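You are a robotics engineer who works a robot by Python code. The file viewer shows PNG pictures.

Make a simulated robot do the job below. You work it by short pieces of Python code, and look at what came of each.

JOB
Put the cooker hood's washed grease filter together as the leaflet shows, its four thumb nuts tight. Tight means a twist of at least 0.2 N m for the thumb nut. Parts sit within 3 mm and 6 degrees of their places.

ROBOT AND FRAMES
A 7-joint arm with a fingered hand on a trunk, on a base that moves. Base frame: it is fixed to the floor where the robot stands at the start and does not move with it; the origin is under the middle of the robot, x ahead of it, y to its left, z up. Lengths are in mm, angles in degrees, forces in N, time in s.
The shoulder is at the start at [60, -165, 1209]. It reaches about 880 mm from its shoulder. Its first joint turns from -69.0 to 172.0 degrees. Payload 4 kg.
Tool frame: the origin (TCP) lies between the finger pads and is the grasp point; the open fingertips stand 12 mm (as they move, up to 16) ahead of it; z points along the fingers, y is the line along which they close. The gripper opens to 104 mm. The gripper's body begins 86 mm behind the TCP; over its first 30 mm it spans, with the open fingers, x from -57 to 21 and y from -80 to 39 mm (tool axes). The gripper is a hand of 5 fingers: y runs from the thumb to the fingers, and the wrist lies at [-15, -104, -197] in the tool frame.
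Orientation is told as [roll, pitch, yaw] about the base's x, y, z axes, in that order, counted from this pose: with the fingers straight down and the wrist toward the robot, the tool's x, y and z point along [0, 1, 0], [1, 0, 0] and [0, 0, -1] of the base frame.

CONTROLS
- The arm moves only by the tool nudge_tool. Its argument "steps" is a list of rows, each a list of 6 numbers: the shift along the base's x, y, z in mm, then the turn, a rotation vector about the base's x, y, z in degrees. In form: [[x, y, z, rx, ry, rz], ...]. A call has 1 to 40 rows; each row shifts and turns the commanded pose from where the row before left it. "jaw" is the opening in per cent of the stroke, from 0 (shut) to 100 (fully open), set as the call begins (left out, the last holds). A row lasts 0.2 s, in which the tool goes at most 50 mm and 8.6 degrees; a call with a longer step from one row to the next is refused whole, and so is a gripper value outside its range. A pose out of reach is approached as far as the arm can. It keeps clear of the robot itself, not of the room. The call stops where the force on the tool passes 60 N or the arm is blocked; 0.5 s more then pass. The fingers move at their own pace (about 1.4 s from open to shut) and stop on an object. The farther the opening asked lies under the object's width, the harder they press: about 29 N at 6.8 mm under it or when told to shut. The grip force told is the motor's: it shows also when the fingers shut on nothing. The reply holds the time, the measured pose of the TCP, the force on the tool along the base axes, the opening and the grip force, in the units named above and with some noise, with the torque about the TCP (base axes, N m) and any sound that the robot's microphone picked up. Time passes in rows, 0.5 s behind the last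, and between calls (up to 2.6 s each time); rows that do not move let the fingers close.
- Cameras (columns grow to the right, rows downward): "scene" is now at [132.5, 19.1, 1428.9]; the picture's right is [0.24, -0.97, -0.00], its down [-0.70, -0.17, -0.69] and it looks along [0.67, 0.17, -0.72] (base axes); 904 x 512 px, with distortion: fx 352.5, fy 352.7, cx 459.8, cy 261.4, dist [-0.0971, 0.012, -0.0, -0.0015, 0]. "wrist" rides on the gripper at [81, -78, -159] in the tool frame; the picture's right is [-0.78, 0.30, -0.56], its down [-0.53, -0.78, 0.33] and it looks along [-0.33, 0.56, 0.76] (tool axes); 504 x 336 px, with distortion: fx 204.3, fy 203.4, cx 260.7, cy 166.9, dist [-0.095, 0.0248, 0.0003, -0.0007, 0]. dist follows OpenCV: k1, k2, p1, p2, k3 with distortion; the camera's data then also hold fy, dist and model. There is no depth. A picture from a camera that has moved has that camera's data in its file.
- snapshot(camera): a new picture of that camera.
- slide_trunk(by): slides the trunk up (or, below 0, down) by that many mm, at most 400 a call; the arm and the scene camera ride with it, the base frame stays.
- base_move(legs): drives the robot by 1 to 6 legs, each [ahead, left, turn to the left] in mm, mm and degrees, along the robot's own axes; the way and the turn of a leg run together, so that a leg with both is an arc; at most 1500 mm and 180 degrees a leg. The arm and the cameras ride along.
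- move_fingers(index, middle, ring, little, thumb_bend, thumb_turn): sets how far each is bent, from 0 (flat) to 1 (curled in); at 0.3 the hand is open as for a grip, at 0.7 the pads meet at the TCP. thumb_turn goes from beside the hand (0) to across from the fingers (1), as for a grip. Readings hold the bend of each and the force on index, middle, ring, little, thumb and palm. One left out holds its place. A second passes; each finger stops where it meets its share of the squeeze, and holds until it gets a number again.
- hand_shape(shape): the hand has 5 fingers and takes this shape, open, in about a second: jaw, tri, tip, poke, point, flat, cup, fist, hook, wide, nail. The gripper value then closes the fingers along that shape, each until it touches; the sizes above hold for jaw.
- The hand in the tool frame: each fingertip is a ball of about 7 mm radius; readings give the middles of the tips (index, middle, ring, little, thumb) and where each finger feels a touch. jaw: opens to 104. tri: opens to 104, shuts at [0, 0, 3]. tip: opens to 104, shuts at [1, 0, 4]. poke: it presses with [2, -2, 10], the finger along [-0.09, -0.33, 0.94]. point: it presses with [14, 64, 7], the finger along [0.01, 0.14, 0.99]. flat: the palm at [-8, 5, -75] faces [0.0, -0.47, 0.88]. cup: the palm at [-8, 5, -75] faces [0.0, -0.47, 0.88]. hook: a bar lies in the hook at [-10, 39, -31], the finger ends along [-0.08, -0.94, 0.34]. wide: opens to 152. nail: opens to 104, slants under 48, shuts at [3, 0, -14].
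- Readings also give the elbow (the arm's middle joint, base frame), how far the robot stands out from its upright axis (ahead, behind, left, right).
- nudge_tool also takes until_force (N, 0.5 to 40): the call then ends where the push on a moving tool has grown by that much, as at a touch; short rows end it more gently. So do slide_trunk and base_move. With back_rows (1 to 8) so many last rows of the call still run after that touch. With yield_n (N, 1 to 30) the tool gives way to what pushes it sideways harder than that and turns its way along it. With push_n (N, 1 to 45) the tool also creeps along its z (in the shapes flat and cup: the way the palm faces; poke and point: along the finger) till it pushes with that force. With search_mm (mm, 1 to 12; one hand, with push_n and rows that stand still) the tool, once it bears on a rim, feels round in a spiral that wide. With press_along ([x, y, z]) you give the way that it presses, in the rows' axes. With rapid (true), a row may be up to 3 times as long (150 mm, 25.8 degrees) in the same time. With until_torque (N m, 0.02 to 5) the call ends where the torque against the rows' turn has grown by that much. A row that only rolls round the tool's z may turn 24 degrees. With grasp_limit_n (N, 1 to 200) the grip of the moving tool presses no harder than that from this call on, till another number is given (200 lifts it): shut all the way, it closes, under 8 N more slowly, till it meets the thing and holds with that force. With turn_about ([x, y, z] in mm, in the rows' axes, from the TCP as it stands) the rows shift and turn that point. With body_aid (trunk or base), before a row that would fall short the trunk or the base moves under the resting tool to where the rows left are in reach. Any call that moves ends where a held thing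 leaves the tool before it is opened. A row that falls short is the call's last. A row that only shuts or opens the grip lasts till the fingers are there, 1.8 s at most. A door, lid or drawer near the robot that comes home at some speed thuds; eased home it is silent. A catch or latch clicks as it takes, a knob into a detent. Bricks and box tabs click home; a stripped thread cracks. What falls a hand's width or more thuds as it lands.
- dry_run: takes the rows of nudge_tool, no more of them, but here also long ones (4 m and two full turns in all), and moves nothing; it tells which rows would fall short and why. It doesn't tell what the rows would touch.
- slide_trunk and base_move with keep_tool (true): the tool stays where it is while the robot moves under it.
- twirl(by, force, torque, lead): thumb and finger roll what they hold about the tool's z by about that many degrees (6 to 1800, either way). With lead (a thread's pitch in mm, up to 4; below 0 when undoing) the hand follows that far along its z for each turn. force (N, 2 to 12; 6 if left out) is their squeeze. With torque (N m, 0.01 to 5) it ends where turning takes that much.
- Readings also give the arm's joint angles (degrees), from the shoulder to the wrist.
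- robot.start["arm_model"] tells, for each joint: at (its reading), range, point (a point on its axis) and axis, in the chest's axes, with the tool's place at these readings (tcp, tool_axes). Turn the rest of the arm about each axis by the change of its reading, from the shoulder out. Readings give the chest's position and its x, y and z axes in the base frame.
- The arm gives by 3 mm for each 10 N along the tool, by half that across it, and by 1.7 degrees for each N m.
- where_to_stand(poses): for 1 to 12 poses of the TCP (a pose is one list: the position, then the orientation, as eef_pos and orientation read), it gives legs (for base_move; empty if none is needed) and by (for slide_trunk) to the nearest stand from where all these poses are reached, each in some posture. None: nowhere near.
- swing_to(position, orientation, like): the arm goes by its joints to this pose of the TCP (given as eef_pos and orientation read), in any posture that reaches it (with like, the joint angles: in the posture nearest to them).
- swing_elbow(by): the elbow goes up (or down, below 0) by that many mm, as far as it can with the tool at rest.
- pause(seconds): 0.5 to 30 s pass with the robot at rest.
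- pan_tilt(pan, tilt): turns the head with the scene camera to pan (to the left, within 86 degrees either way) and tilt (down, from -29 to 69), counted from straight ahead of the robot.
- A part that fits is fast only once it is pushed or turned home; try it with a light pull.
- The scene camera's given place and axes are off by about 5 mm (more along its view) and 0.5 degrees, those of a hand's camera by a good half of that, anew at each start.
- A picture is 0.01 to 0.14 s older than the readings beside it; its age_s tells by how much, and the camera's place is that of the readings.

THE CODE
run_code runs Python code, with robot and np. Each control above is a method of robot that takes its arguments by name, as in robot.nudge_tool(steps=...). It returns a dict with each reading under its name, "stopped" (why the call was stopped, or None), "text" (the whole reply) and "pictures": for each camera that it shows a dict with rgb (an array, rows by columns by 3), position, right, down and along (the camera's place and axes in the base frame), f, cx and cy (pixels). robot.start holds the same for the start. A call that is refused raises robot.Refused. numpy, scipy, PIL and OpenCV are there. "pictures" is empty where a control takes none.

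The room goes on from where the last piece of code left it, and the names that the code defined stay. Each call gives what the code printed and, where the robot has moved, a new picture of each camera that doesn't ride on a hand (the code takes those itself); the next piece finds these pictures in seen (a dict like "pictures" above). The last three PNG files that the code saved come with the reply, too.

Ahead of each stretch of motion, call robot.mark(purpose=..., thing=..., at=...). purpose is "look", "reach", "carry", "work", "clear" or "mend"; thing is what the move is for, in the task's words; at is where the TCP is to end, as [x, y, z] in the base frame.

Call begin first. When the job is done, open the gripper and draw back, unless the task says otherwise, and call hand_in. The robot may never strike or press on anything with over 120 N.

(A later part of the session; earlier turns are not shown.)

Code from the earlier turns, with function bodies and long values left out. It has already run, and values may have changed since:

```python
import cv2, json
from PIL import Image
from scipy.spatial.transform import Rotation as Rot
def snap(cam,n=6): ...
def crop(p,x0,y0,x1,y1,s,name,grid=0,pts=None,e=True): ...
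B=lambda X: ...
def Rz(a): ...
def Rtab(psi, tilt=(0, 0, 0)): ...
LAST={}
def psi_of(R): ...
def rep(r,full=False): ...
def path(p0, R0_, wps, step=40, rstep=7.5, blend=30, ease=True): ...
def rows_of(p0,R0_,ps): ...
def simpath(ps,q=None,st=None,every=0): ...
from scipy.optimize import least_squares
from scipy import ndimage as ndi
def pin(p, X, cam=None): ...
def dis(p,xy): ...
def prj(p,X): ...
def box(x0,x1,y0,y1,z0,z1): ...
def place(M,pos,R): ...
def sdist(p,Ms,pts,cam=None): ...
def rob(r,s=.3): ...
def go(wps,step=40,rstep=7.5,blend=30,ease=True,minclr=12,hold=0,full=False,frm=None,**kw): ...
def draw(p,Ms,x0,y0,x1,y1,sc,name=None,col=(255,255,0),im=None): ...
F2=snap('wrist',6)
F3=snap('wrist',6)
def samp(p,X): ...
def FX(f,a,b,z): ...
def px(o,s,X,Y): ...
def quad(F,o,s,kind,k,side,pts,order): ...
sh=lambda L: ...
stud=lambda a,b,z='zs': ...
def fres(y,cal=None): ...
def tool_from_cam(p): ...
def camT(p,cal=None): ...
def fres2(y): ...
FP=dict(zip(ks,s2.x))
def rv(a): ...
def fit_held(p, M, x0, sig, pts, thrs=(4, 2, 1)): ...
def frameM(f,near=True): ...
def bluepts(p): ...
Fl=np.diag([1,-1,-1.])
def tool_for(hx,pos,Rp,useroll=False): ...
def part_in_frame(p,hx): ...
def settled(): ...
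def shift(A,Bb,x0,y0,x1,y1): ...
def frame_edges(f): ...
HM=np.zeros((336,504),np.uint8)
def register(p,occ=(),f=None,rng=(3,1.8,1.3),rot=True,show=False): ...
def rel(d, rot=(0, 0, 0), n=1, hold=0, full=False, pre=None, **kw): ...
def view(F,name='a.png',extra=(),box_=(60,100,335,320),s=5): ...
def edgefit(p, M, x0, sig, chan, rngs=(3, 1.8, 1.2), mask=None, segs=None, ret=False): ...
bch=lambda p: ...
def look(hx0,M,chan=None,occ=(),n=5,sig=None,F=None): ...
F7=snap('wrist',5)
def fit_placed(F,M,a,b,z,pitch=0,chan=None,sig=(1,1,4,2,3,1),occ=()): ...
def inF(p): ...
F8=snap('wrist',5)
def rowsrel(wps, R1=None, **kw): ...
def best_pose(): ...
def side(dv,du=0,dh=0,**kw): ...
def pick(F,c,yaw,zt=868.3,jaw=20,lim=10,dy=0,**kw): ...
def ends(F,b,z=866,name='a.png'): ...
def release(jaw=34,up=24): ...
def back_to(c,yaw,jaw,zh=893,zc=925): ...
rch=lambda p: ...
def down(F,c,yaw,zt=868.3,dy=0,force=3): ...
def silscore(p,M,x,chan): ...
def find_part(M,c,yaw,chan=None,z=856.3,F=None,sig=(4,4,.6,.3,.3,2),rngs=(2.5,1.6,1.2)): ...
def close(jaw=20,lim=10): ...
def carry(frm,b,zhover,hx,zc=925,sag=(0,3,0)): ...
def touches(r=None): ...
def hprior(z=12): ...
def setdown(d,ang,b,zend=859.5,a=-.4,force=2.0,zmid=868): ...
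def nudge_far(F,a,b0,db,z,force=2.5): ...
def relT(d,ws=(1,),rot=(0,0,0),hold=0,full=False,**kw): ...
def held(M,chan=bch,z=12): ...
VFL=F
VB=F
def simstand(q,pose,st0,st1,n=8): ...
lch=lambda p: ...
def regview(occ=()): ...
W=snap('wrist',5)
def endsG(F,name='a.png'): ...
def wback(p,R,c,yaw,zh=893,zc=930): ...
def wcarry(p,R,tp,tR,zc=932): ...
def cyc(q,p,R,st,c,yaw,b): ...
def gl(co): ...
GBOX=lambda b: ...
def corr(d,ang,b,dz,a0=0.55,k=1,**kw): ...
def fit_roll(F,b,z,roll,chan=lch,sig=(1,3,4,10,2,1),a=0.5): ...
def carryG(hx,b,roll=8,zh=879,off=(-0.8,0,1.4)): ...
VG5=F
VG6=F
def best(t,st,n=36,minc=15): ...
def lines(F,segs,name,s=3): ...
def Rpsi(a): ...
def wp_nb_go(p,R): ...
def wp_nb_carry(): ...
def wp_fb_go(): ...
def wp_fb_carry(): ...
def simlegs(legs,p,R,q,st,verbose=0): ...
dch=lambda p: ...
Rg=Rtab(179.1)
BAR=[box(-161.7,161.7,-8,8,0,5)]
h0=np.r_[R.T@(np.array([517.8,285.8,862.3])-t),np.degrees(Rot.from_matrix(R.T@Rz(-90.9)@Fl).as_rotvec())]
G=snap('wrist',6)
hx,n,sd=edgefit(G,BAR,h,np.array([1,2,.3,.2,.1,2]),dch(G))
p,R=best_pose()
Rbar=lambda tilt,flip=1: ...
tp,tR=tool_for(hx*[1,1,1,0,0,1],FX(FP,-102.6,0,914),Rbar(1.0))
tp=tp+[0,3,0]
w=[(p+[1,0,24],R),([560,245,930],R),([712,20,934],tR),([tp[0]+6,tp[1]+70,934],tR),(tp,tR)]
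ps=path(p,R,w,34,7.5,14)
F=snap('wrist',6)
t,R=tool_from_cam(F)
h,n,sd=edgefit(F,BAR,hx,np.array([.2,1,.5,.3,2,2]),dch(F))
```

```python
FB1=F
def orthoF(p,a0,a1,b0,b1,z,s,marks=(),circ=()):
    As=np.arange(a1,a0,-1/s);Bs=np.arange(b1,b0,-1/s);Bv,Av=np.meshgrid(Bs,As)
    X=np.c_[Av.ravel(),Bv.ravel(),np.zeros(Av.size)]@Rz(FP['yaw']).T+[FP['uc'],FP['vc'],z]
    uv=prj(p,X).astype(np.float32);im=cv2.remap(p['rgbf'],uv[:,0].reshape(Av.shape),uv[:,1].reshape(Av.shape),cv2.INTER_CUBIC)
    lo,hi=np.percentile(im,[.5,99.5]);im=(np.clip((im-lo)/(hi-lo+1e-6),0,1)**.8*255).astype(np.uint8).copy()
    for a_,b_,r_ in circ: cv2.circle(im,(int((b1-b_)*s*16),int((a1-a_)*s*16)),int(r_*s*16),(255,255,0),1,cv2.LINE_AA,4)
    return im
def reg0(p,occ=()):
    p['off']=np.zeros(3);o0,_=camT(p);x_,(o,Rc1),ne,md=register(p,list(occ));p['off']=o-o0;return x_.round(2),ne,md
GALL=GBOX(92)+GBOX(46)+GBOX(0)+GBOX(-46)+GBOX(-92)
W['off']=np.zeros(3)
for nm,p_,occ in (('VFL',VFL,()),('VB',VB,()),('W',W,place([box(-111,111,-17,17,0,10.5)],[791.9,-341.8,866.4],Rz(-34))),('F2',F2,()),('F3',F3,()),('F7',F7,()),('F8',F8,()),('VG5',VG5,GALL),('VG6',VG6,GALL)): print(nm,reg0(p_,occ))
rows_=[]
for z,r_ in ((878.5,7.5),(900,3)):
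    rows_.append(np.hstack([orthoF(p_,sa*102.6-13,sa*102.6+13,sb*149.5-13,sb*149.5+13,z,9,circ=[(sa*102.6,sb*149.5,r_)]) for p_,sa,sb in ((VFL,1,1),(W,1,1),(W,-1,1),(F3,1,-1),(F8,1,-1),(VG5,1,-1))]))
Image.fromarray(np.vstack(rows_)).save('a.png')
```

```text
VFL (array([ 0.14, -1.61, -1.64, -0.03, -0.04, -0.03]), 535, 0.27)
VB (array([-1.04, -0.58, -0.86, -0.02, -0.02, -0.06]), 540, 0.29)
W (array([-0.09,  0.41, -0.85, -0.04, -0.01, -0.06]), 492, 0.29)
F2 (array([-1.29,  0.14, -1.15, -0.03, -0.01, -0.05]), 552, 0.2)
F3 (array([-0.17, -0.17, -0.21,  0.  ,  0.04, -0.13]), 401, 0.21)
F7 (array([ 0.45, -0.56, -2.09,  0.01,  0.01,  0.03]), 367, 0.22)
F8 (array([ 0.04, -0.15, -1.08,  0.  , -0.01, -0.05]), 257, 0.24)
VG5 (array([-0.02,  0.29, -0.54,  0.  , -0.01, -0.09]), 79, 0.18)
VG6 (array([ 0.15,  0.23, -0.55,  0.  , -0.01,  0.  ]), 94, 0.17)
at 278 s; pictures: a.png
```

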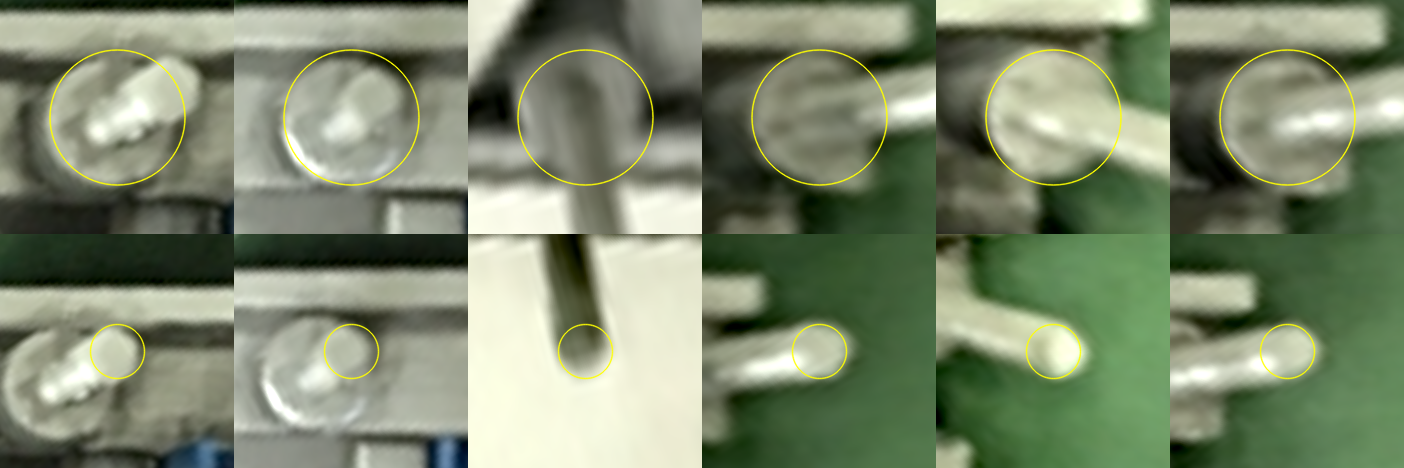

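```python
SA,SB,ZS,ZBOSS=102.5,150.0,900.0,877.7
GPOS=[(0.5,91.7),(-0.45,46.0),(0.3,0.0),(0.3,-46.2),(0.1,-92.2)];ZG=877.2
def seg(a_,b_,st=3):
    a_=np.array(a_,float);b_=np.array(b_,float);L=np.linalg.norm(b_-a_);t_=np.linspace(1/L,1-1/L,max(2,int(L/st)))
    return a_+t_[:,None]*(b_-a_),np.tile((b_-a_)/L,(len(t_),1))
def circ(c_,r_,n=40):
    an=np.arange(n)*2*np.pi/n;return np.array(c_,float)+r_*np.c_[np.cos(an),np.sin(an),0*an],np.c_[-np.sin(an),np.cos(an),0*an]
def toT(X): return np.array(X)@Rz(FP['yaw']).T+[FP['uc'],FP['vc'],0]
def cyl(c_,r_,z0,z1): return box(c_[0]-r_,c_[0]+r_,c_[1]-r_,c_[1]+r_,z0,z1)
STUDS=[toT(cyl((sa*SA,sb*SB),2.6,ZBOSS,ZS)) for sa in(1,-1) for sb in(1,-1)]
BOSSES=[toT(cyl((sa*SA,sb*SB),6.5,866,ZBOSS)) for sa in(1,-1) for sb in(1,-1)]
def scene_edges(p,occ,boss=True):
    X,D=frame_edges(FP);X=toT(X);D=D@Rz(FP['yaw']).T
    k=sdist(p,GALL+BOSSES+STUDS+list(occ),pin(p,X))>2.5;Xs=[X[k]];Ds=[D[k]]
    for a_,b_ in GPOS:
        for s0,s1 in (((a_-111,b_-17,ZG),(a_+111,b_-17,ZG)),((a_-111,b_+17,ZG),(a_+111,b_+17,ZG)),((a_-111,b_-17,ZG),(a_-111,b_+17,ZG)),((a_+111,b_-17,ZG),(a_+111,b_+17,ZG))):
            X,D=seg(s0,s1,6 if s0[1]==s1[1] else 2.5);X=toT(X);D=D@Rz(FP['yaw']).T
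            k=sdist(p,list(occ),pin(p,X))>2.5 if len(occ) else np.ones(len(X),bool);Xs.append(X[k]);Ds.append(D[k])
    if boss:
        for sa in(1,-1):
            for sb in(1,-1):
                X,D=circ(toT([sa*SA,sb*SB,ZBOSS]),7);k=sdist(p,STUDS+list(occ),pin(p,X))>2;Xs.append(X[k]);Ds.append(D[k])
    return np.vstack(Xs),np.vstack(Ds)
def reg2(p,occ=(),rng=(3.5,2,1.3),boss=True,mask=None):
    p['off']=np.zeros(3);X,D=scene_edges(p,occ,boss);g=np.log(p['rgbf'].mean(2)+10);o0,R0_=camT(p);x=np.zeros(6)
    uv=prj(p,X);xy=((X-o0)@R0_);ok=(uv[:,0]>5)&(uv[:,0]<498)&(uv[:,1]>5)&(uv[:,1]<330)&(xy[:,2]>60)&(np.hypot(xy[:,0],xy[:,1])<1.7*xy[:,2])
    ok[ok]&=(HM if mask is None else mask)[uv[ok,1].astype(int),uv[ok,0].astype(int)]==0
    X=X[ok];D=D[ok];piv=X.mean(0);cam=lambda x:(piv+rv(x[3:])@(o0-piv)+x[:3],rv(x[3:])@R0_)
    for rg in rng:
        uv=dis(p,pin(p,X,cam(x)));t=dis(p,pin(p,X+D,cam(x)))-uv;t/=np.linalg.norm(t,axis=1)[:,None];n=np.c_[-t[:,1],t[:,0]]
        ts=np.arange(-rg-.5,rg+.51,.125);Q=uv[:,None]+n[:,None]*ts[None,:,None]
        pr=sum(ndi.map_coordinates(g,[Q[...,1]+k*t[:,1,None],Q[...,0]+k*t[:,0,None]],order=3) for k in(-1,0,1))/3
        Gr=np.abs(pr[:,8:]-pr[:,:-8]);tt=ts[4:-4];j=(Gr*np.exp(-.5*(tt/rg)**2)).argmax(1);good=(j>0)&(j<len(tt)-1)&(Gr[np.arange(len(j)),j]>.04)
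        tgt=uv+n*tt[j][:,None]
        s_=least_squares(lambda x:np.r_[rob(np.sum((dis(p,pin(p,X[good],cam(x)))-tgt[good])*n[good],1),.4)/1.2,x/[2,2,1.5,.1,.1,.3]],x);x=s_.x
    o,Rc1=cam(x);t,R=tool_from_cam(p);dR=Rc1@R0_.T
    p['cam']=(o,Rc1);p['tool']=(o+dR@(t-o0),dR@R);p['off']=o-o0;p['regpts']=X[good]
    print('reg2',x.round(2),int(good.sum()),np.median(np.abs(s_.fun[:-6]*1.2)).round(2),'tool in frame',inF(p['tool'][0]).round(2));return p
def prj2(p,X): return dis(p,pin(p,np.atleast_2d(X),p['cam']))
def overlay(p,curves,x0,y0,x1,y1,sc,name=None,pts=None,gam=True):
    im=crop(p,x0,y0,x1,y1,sc,None,grid=10,e=False).astype(np.float32);lo,hi=np.percentile(im,[.2,99.7]);im=(np.clip((im-lo)/(hi-lo),0,1)**.7*255).astype(np.uint8).copy()
    for X,col in curves:
        uv=((prj2(p,X)-[x0,y0]+.5)*sc-.5)*16
        if np.abs(uv).max()<1e6: cv2.polylines(im,[uv.astype(np.int32)],len(X)>20,col,1,cv2.LINE_AA,4)
    if pts is not None:
        for u_,v_ in (prj2(p,pts)-[x0,y0]+.5)*sc-.5: cv2.circle(im,(int(u_),int(v_)),1,(0,255,255),-1)
    if name: Image.fromarray(im).save(name)
    return im
def studcurves(sa,sb,col=(255,0,255)):
    return [(circ(toT([sa*SA,sb*SB,z]),r_)[0],col) for z,r_ in ((ZBOSS,7),(ZBOSS,3),(ZS,3))]
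def barcurves(c,Rp,col=(255,255,0)):
    o=[(circ([x,0,5],3.8)[0]@Rp.T+c,col) for x in (150,-150)]
    for z,ys in ((5,(-8,8)),(0,(-8,8))):
        for y in ys: o.append((np.linspace([-161.7,y,z],[161.7,y,z],16)@Rp.T+c,col))
    o.append((np.array([[161.7,-8,5],[161.7,8,5]])@Rp.T+c,col));return o
def barinfo(F,h):
    a_,R=F['tool'];c=a_+R@h[:3];Rp=R@rv(h[3:])@Fl
    e1=inF(c+Rp@[150,0,0]);e2=inF(c+Rp@[-150,0,0]);print('h',h.round(2),'\n  seen hole (bottom)',e1.round(2),' hidden hole',e2.round(2));return c,Rp,e1,e2
reg2(F,F['Mh']);c,Rp,e1,e2=barinfo(F,h)
overlay(F,studcurves(-1,1)+studcurves(-1,-1)+barcurves(c,Rp),20,70,370,336,4,'a.png',pts=F['regpts'])
a=overlay(F,studcurves(-1,-1)+barcurves(c,Rp),60,85,120,155,12);b=overlay(F,studcurves(-1,1)+barcurves(c,Rp),295,220,355,290,12);Image.fromarray(np.hstack([a,b])).save('b.png')
```

```text
reg2 [ 1.21  0.43 -1.74  0.09  0.01 -0.12] 280 0.31 tool in frame [-101.8     1.58  918.91]
h [ 0.57 -0.23  6.   -0.01 -1.49 -0.23] 
  seen hole (bottom) [-104.15 -148.66  905.61]  hidden hole [-99.   150.94 920.18]
at 278 s; pictures: a.png, b.png
```

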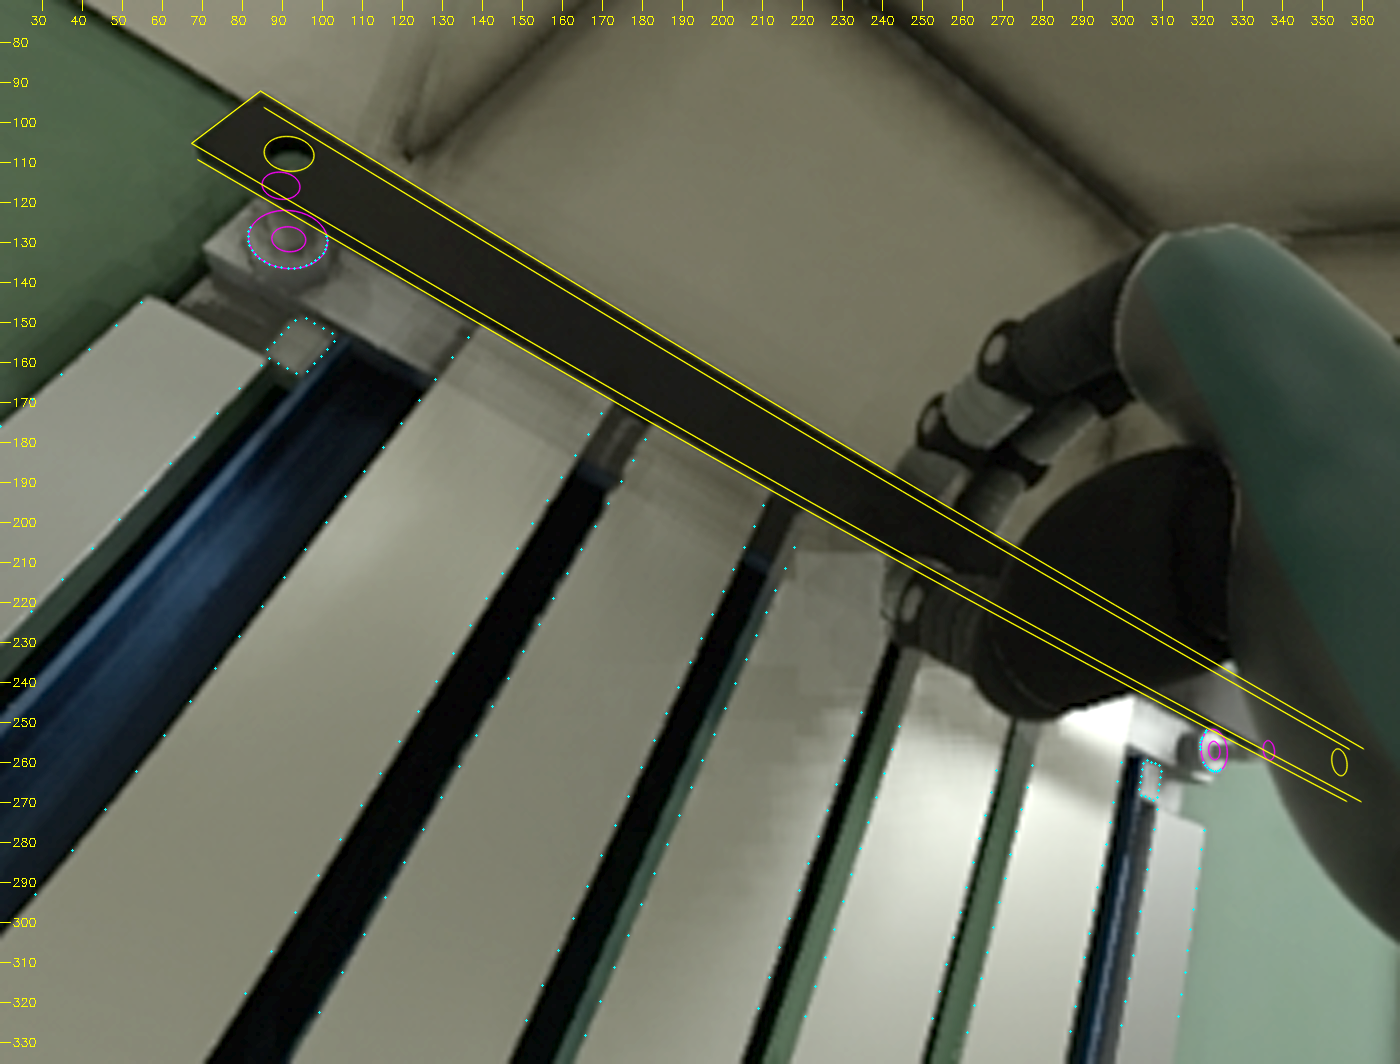

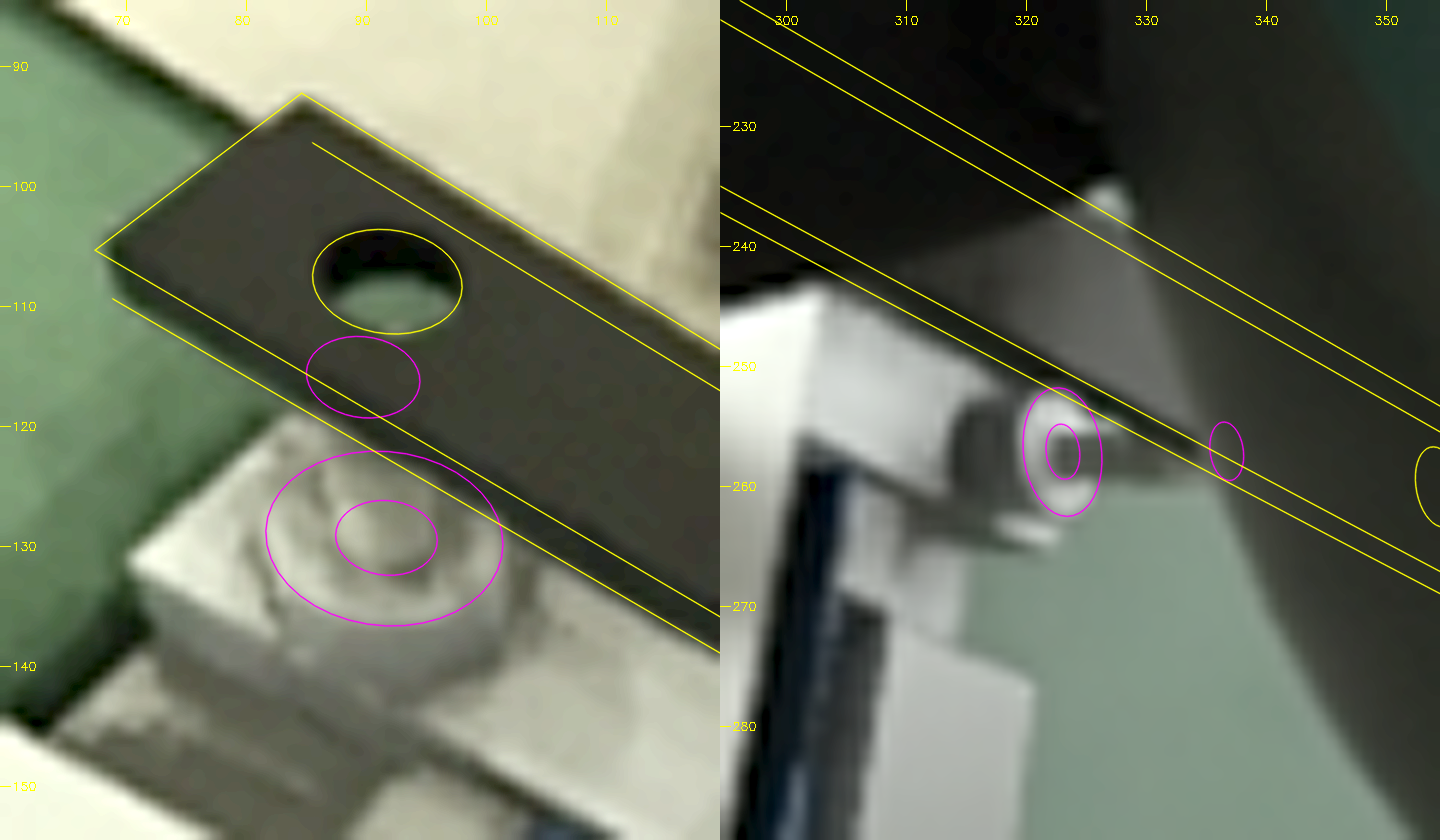

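```python
def barmove(F,h,t1,t2,n=2,pre=None,**kw):
    # bring the holes' bottom centres to frame points t1 (seen) and t2 (hidden)
    a_,R=F['tool'];c=a_+R@h[:3];Rp=R@rv(h[3:])@Fl;x0=Rp[:,0];T1=toT(t1);T2=toT(t2);x1=(T1-T2)/np.linalg.norm(T1-T2)
    rot=np.cross(x0,x1);dR=Rot.from_rotvec(rot).as_matrix();c1=T1-150*x1;d=(c1+dR@(a_-c))-a_
    Rf=Rz(FP['yaw']);print('move',(Rf.T@d).round(2),np.degrees(Rf.T@rot).round(2))
    return rel(Rf.T@d,rot=np.degrees(Rf.T@rot),n=n,pre=pre,**kw)
def barlook(h,sa,sb,name='b.png',sig=(.15,1,.4,.3,2,2),href=None):
    F=snap('wrist',6);F['off']=np.zeros(3);t,R=tool_from_cam(F);h0=np.array(h);h0[0]=hx[0];h0[2]=hx[2]+.15
    h,n,sd=edgefit(F,BAR,h0,np.array(sig),dch(F),rngs=(4,2.5,1.5,1.2));F['Mh']=place(BAR,t+R@h[:3],R@rv(h[3:])@Fl)
    reg2(F,F['Mh']);print('fit',n,sd);c,Rp,e1,e2=barinfo(F,h)
    a=overlay(F,studcurves(sa,sb)+barcurves(c,Rp),60,80,120,150,12);b=overlay(F,studcurves(sa,-sb)+barcurves(c,Rp),295,220,355,290,12)
    a2=overlay(F,[],60,80,120,130,12);b2=overlay(F,[],295,230,355,280,12)
    Image.fromarray(np.vstack([np.hstack([a,b]),np.hstack([a2,b2])])).save(name);return F,h,e1,e2
barmove(F,h,(-SA,-SB,902),(-SA,SB,910))
F,h,e1,e2=barlook(h,-1,-1)
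```

```text
move [-0.94 -1.07 -6.91] [-1.26 -0.03  0.98]
t279.0 P[695.1, -458.0, 913.1] psi-179.3 z[0.003, 0.007, -1.0] F[1.4, 0.6, -1.0] M[-0.02, -0.01, 0.0] gap10.7 gf16.1 ff[8.2, 6.0, 0.0, 0.0, 14.1, 0.1]
   q[20, 96, -108, 51, -24, 77, -26] E[603, -294, 1325] st[172.3, -40.6, 53.8, 1312.4] clr[54.0, 119.0, 88.0]
   touch: [[9.9, 6.8, 4.7], [-9.1, 7.1, 2.6], -, -, [0.6, -9.1, 3.0]] / joints allow a turn about the tool's z of: [230.0, -120.0]
reg2 [ 1.06 -0.98 -1.49  0.04  0.   -0.16] 272 0.31 tool in frame [-102.57    1.47  910.94]
fit 253 0.14
h [ 0.6  -0.19  6.07  0.04 -1.25 -0.15] 
  seen hole (bottom) [-103.04 -149.03  900.59]  hidden hole [-101.73  150.85  909.13]
at 279 s; pictures: scene, b.png
```

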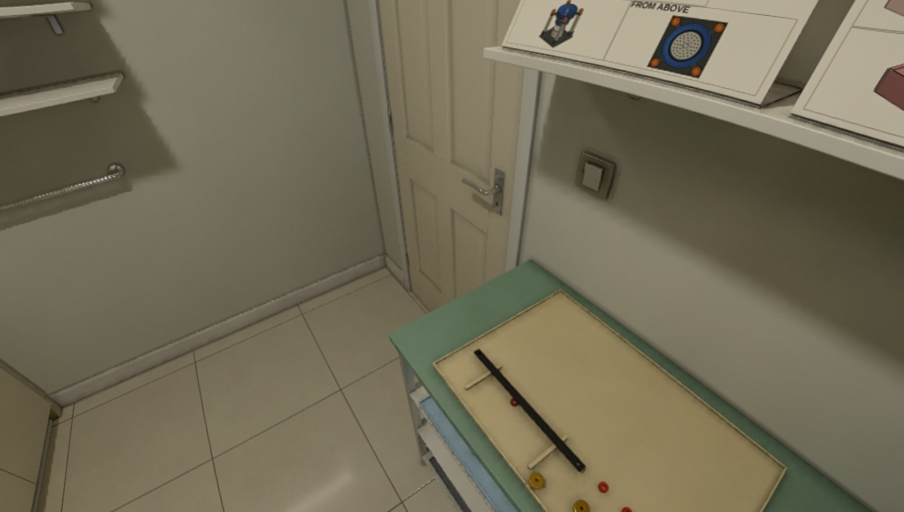

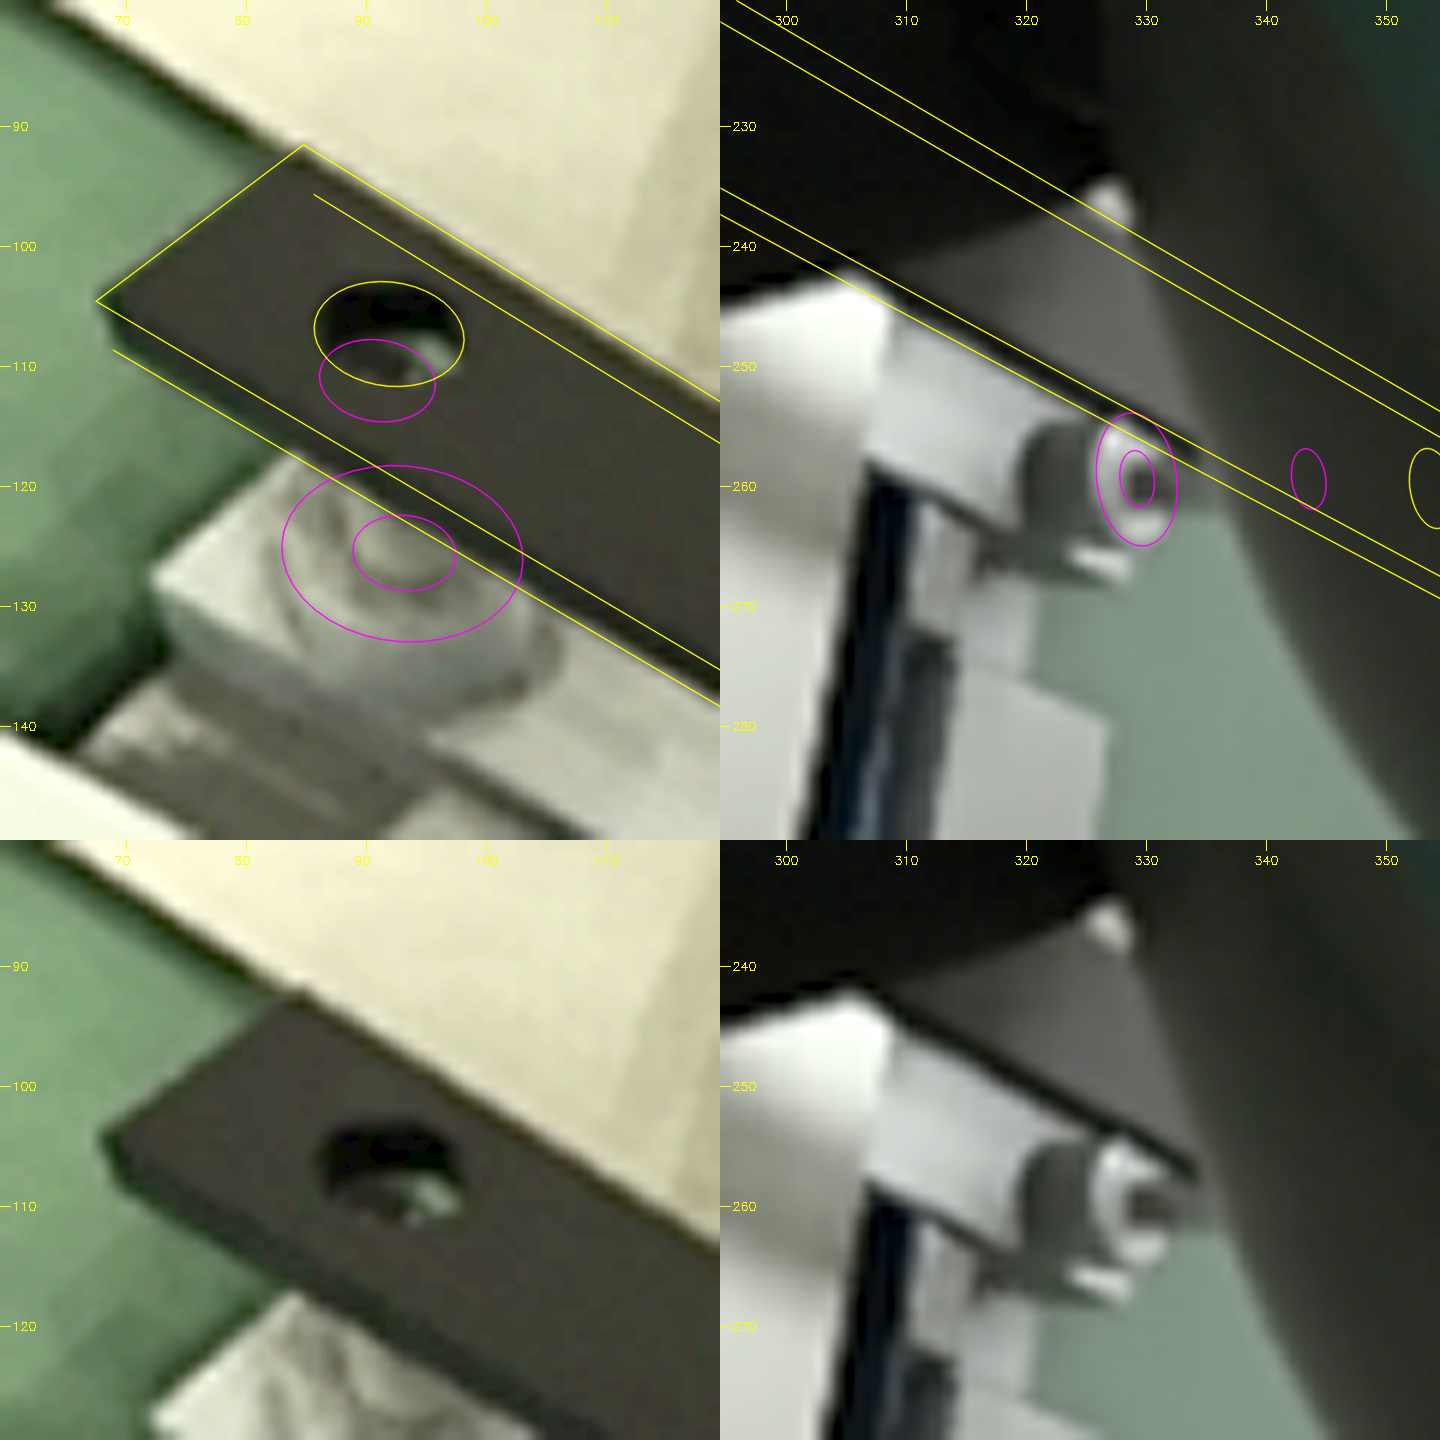

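```python
barmove(F,h,(-SA+.15,-SB-.3,896.5),(-SA,SB,905),n=2,pre=0)
F,h,e1,e2=barlook(h,-1,-1)
```

```text
move [-0.04 -1.27 -4.11] [-0.01 -0.01  0.28]
t279.9 P[695.0, -460.5, 909.6] psi-179.3 z[0.002, 0.007, -1.0] F[-0.1, -1.0, -1.0] M[-0.04, -0.03, -0.01] gap10.7 gf16.4 ff[8.1, 6.1, 0.1, 0.0, 14.3, 0.0]
   q[20, 95, -109, 50, -23, 77, -27] E[605, -295, 1320] st[172.2, -40.5, 53.8, 1312.4] clr[55.0, 119.0, 90.0]
   touch: [[9.0, 7.0, 4.0], [-9.5, 7.1, 2.7], -, -, [1.3, -9.0, 2.7]] / joints allow a turn about the tool's z of: [230.0, -120.0]
reg2 [ 1.67  0.43 -1.17  0.07  0.   -0.24] 262 0.31 tool in frame [-102.61   -0.23  907.67]
fit 249 0.22
h [ 0.56 -0.13  6.1   0.07 -1.54 -0.15] 
  seen hole (bottom) [-103.17 -150.69  896.83]  hidden hole [-101.79  149.15  906.3 ]
at 280 s; pictures: scene, b.png
```

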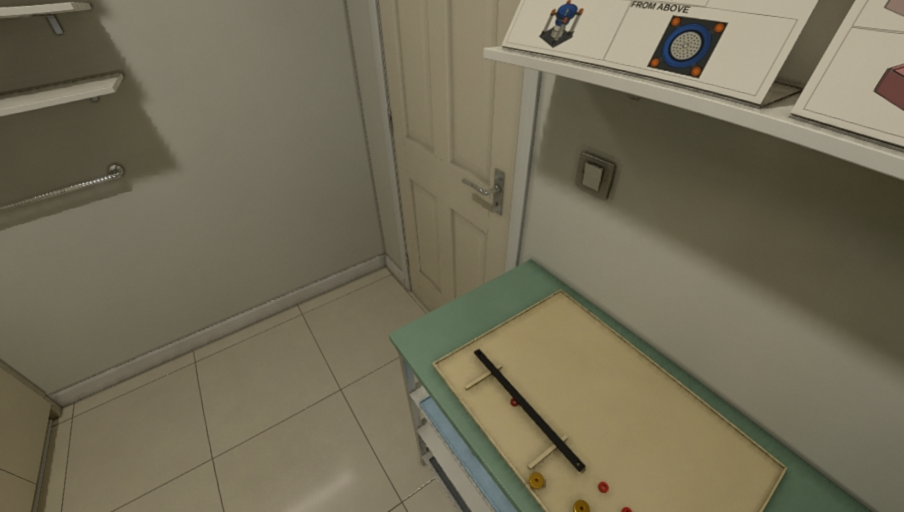

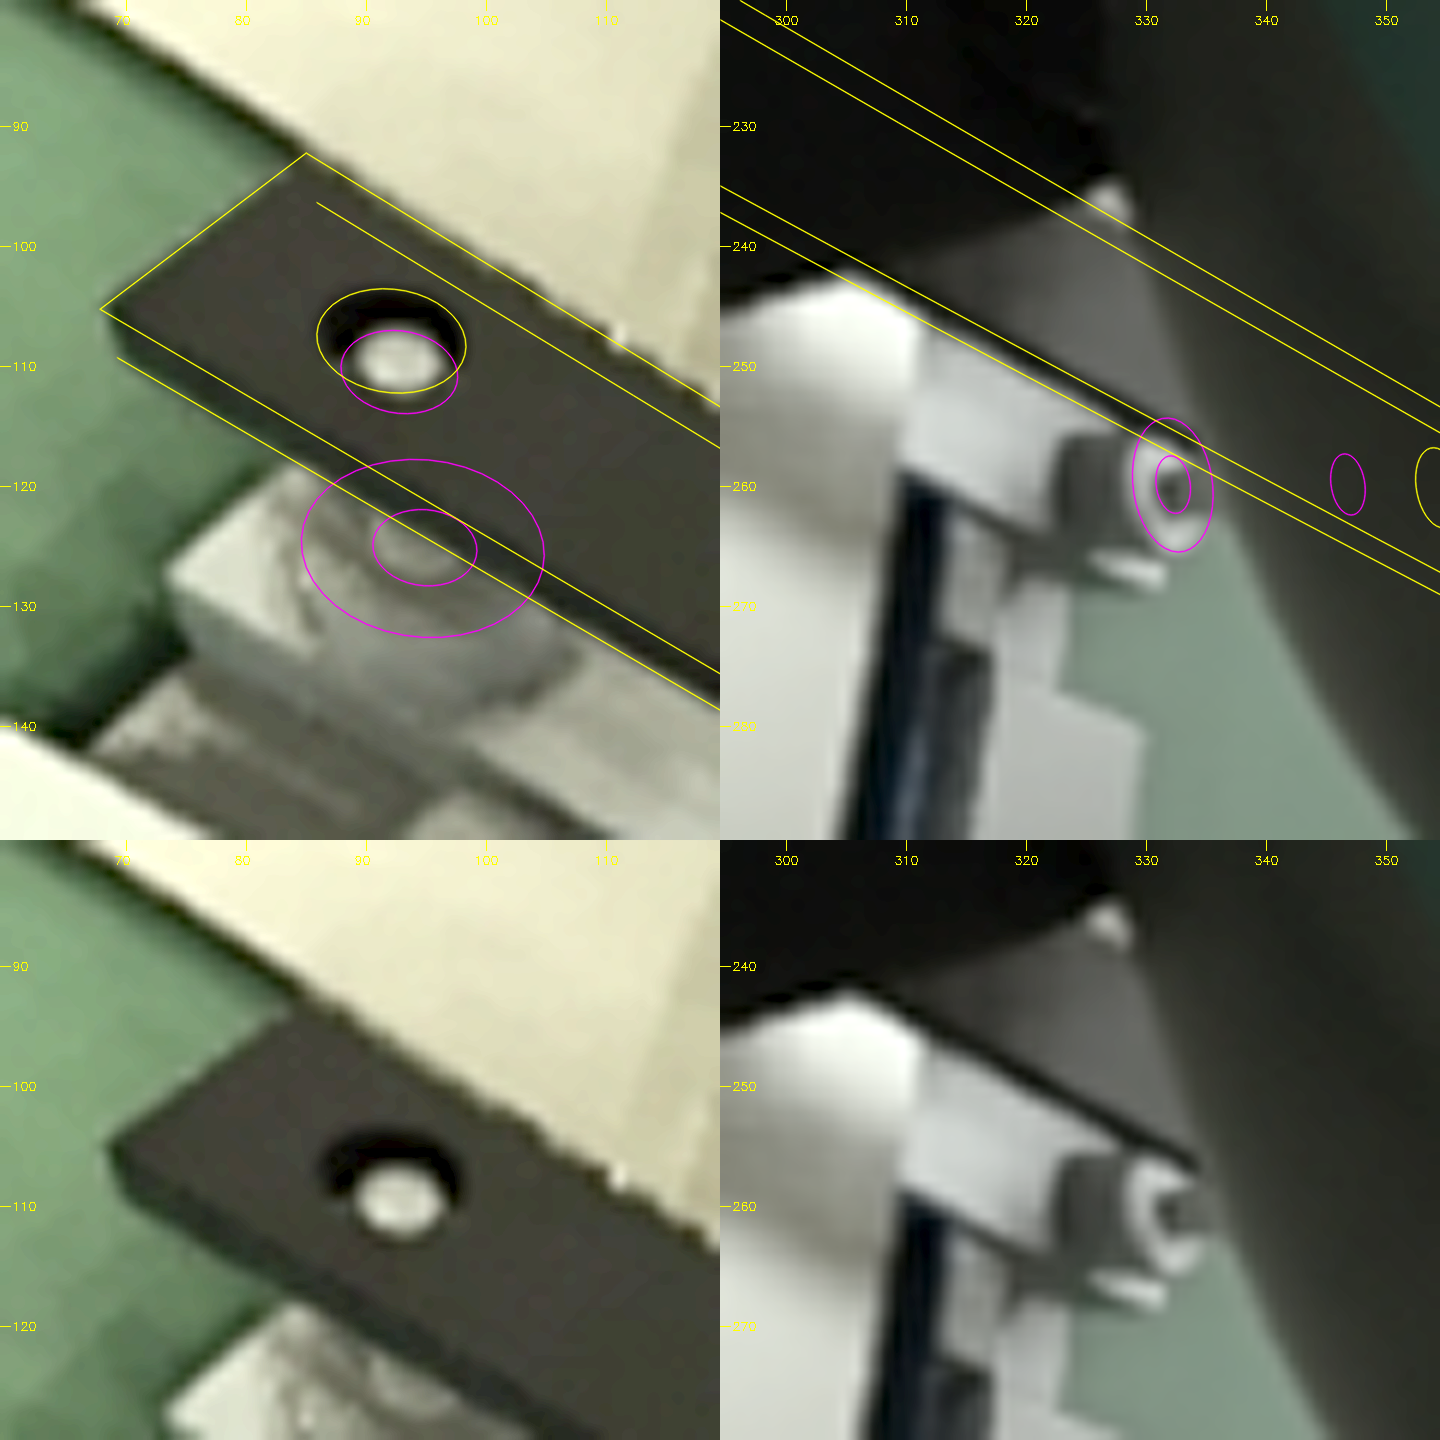

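```python
barmove(F,h,(-SA,-SB-.05,889),(-SA-.2,SB,896.5),n=3,pre=-2,until_force=3)
F,h,e1,e2=barlook(h,-1,-1)
```

```text
move [-0.12  0.71 -8.82] [-0.38 -0.01  0.3 ]
t281.1 P[695.4, -460.9, 899.3] psi-178.7 z[0.002, -0.005, -1.0] F[-0.3, -0.9, -0.3] M[0.03, -0.01, -0.01] gap10.7 gf16.2 ff[8.3, 6.3, 0.0, 0.0, 14.6, 0.1]
   q[19, 94, -109, 50, -23, 76, -26] E[603, -292, 1314] st[172.3, -40.6, 53.8, 1312.4] clr[59.0, 120.0, 94.0]
   touch: [[9.1, 7.4, 3.7], [-9.6, 6.8, 3.4], -, -, [1.5, -8.9, 2.4]] / joints allow a turn about the tool's z of: [230.0, -120.0]
reg2 [ 1.29 -0.68 -0.3   0.09  0.   -0.04] 237 0.32 tool in frame [-103.44   -0.1   898.35]
fit 156 0.29
h [ 0.57 -0.06  6.03  0.08 -3.27 -0.21] 
  seen hole (bottom) [-102.29 -150.51  884.74]  hidden hole [-104.46  149.1   899.9 ]
at 281 s; pictures: scene, b.png
```

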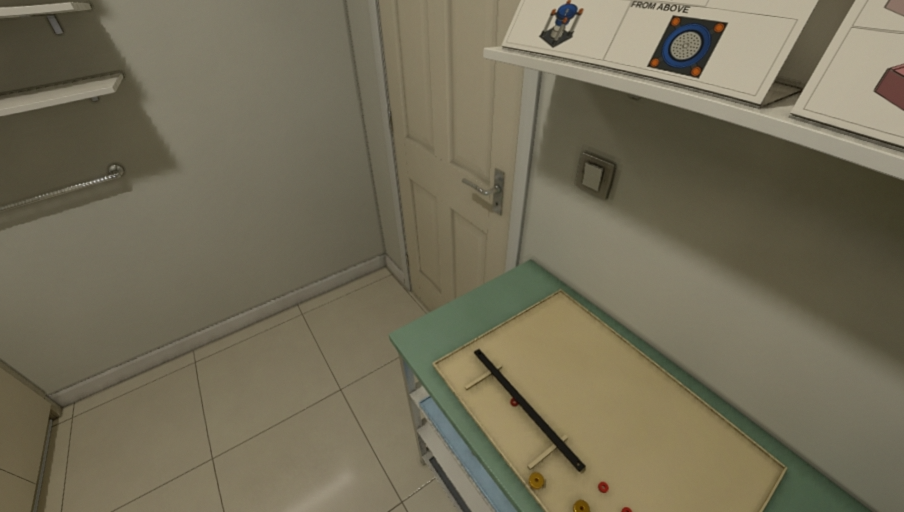

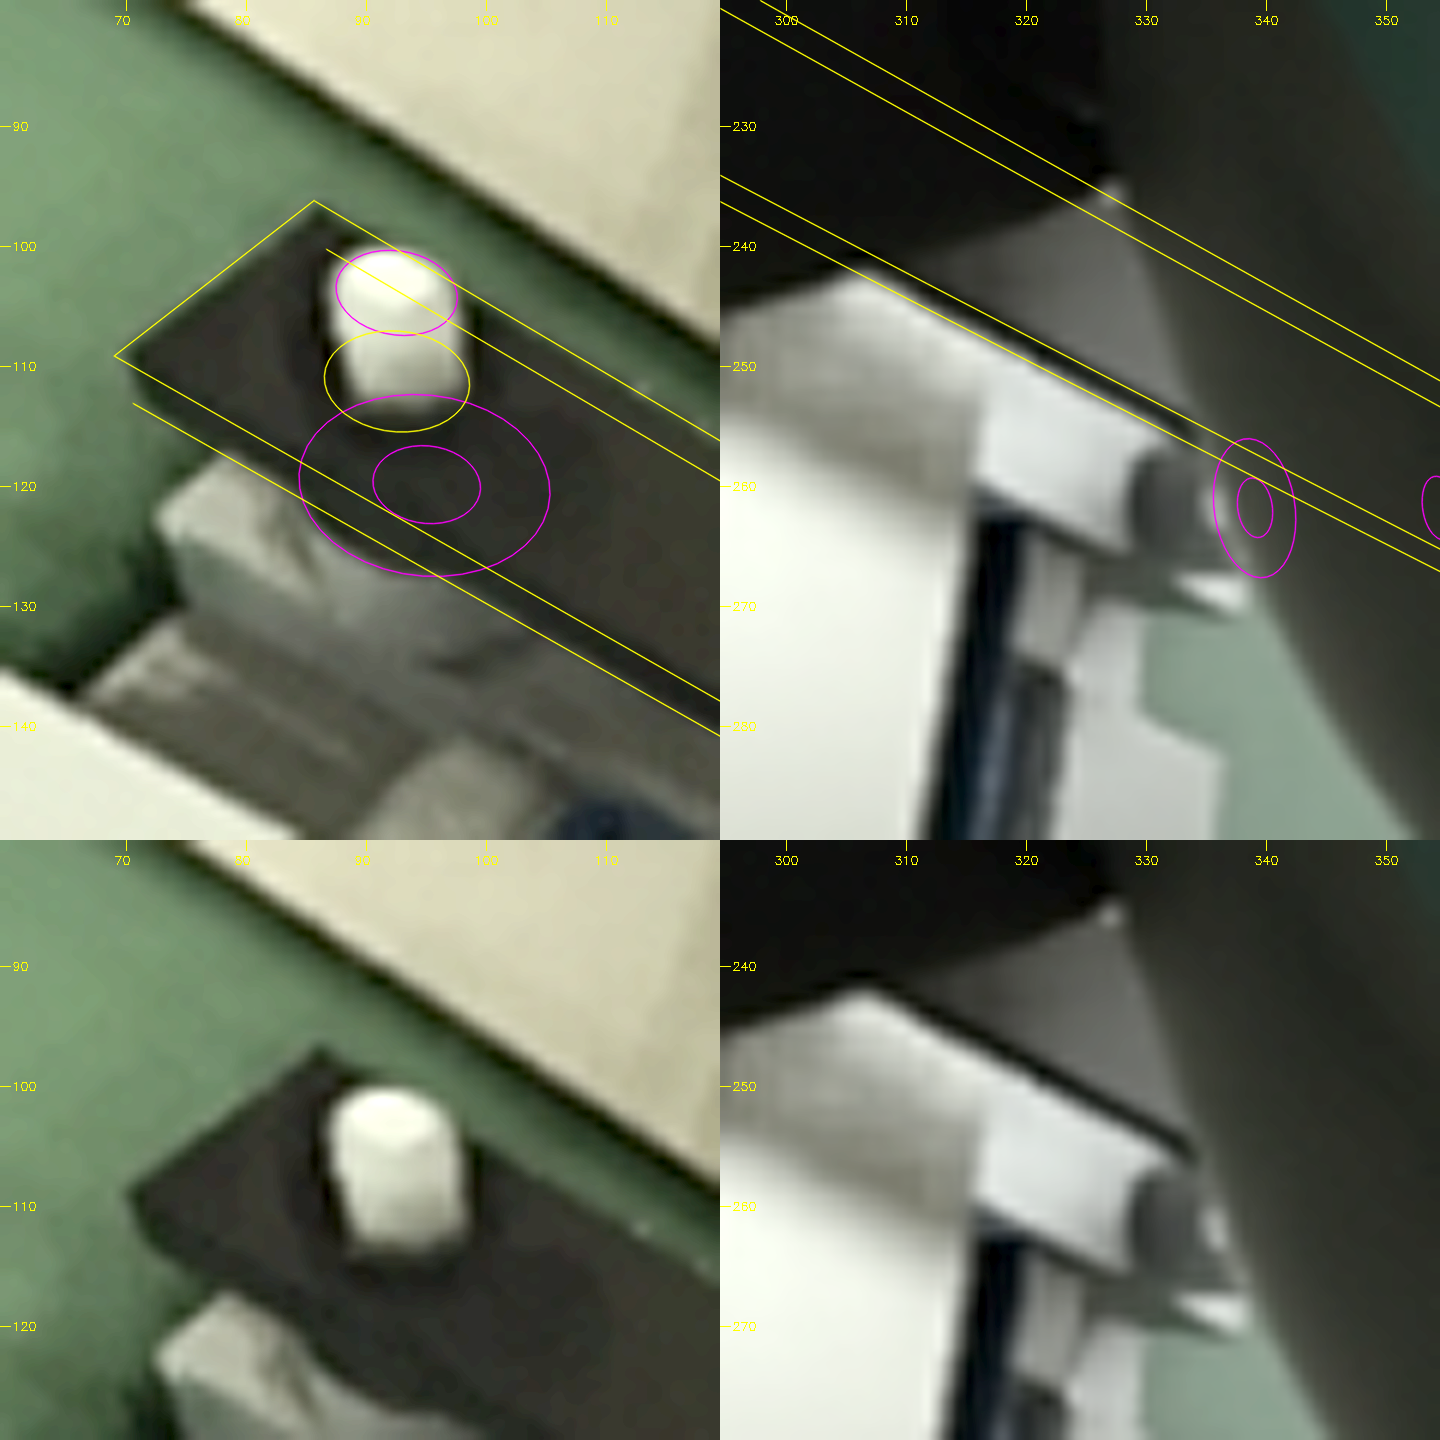

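```python
rel([1.0,0.7,-2.0],rot=[-0.6,0,-0.3],n=2,pre=0,until_force=3)
F,h,e1,e2=barlook(h,-1,-1)
```

```text
t281.9 P[695.9, -459.1, 897.8] psi-179.0 z[0.006, -0.019, -1.0] F[0.8, -0.1, -0.6] M[-0.01, 0.02, 0.01] gap10.7 gf15.5 ff[8.5, 6.2, 0.1, 0.1, 14.7, 0.0]
   q[20, 94, -109, 50, -24, 75, -25] E[603, -294, 1312] st[172.2, -40.7, 53.7, 1312.4] clr[62.0, 119.0, 94.0]
   touch: [[9.0, 6.8, 3.5], [-9.0, 7.0, 3.3], -, -, [1.1, -9.4, 3.2]] / joints allow a turn about the tool's z of: [230.0, -120.0]
reg2 [ 0.98  0.68 -1.28  0.07 -0.   -0.12] 234 0.37 tool in frame [-102.64    0.73  895.88]
fit 152 0.18
h [ 0.58 -0.1   6.    0.1  -1.56  0.06] 
  seen hole (bottom) [-102.08 -149.95  888.29]  hidden hole [-102.98  150.03  891.49]
at 282 s; pictures: scene, b.png
```

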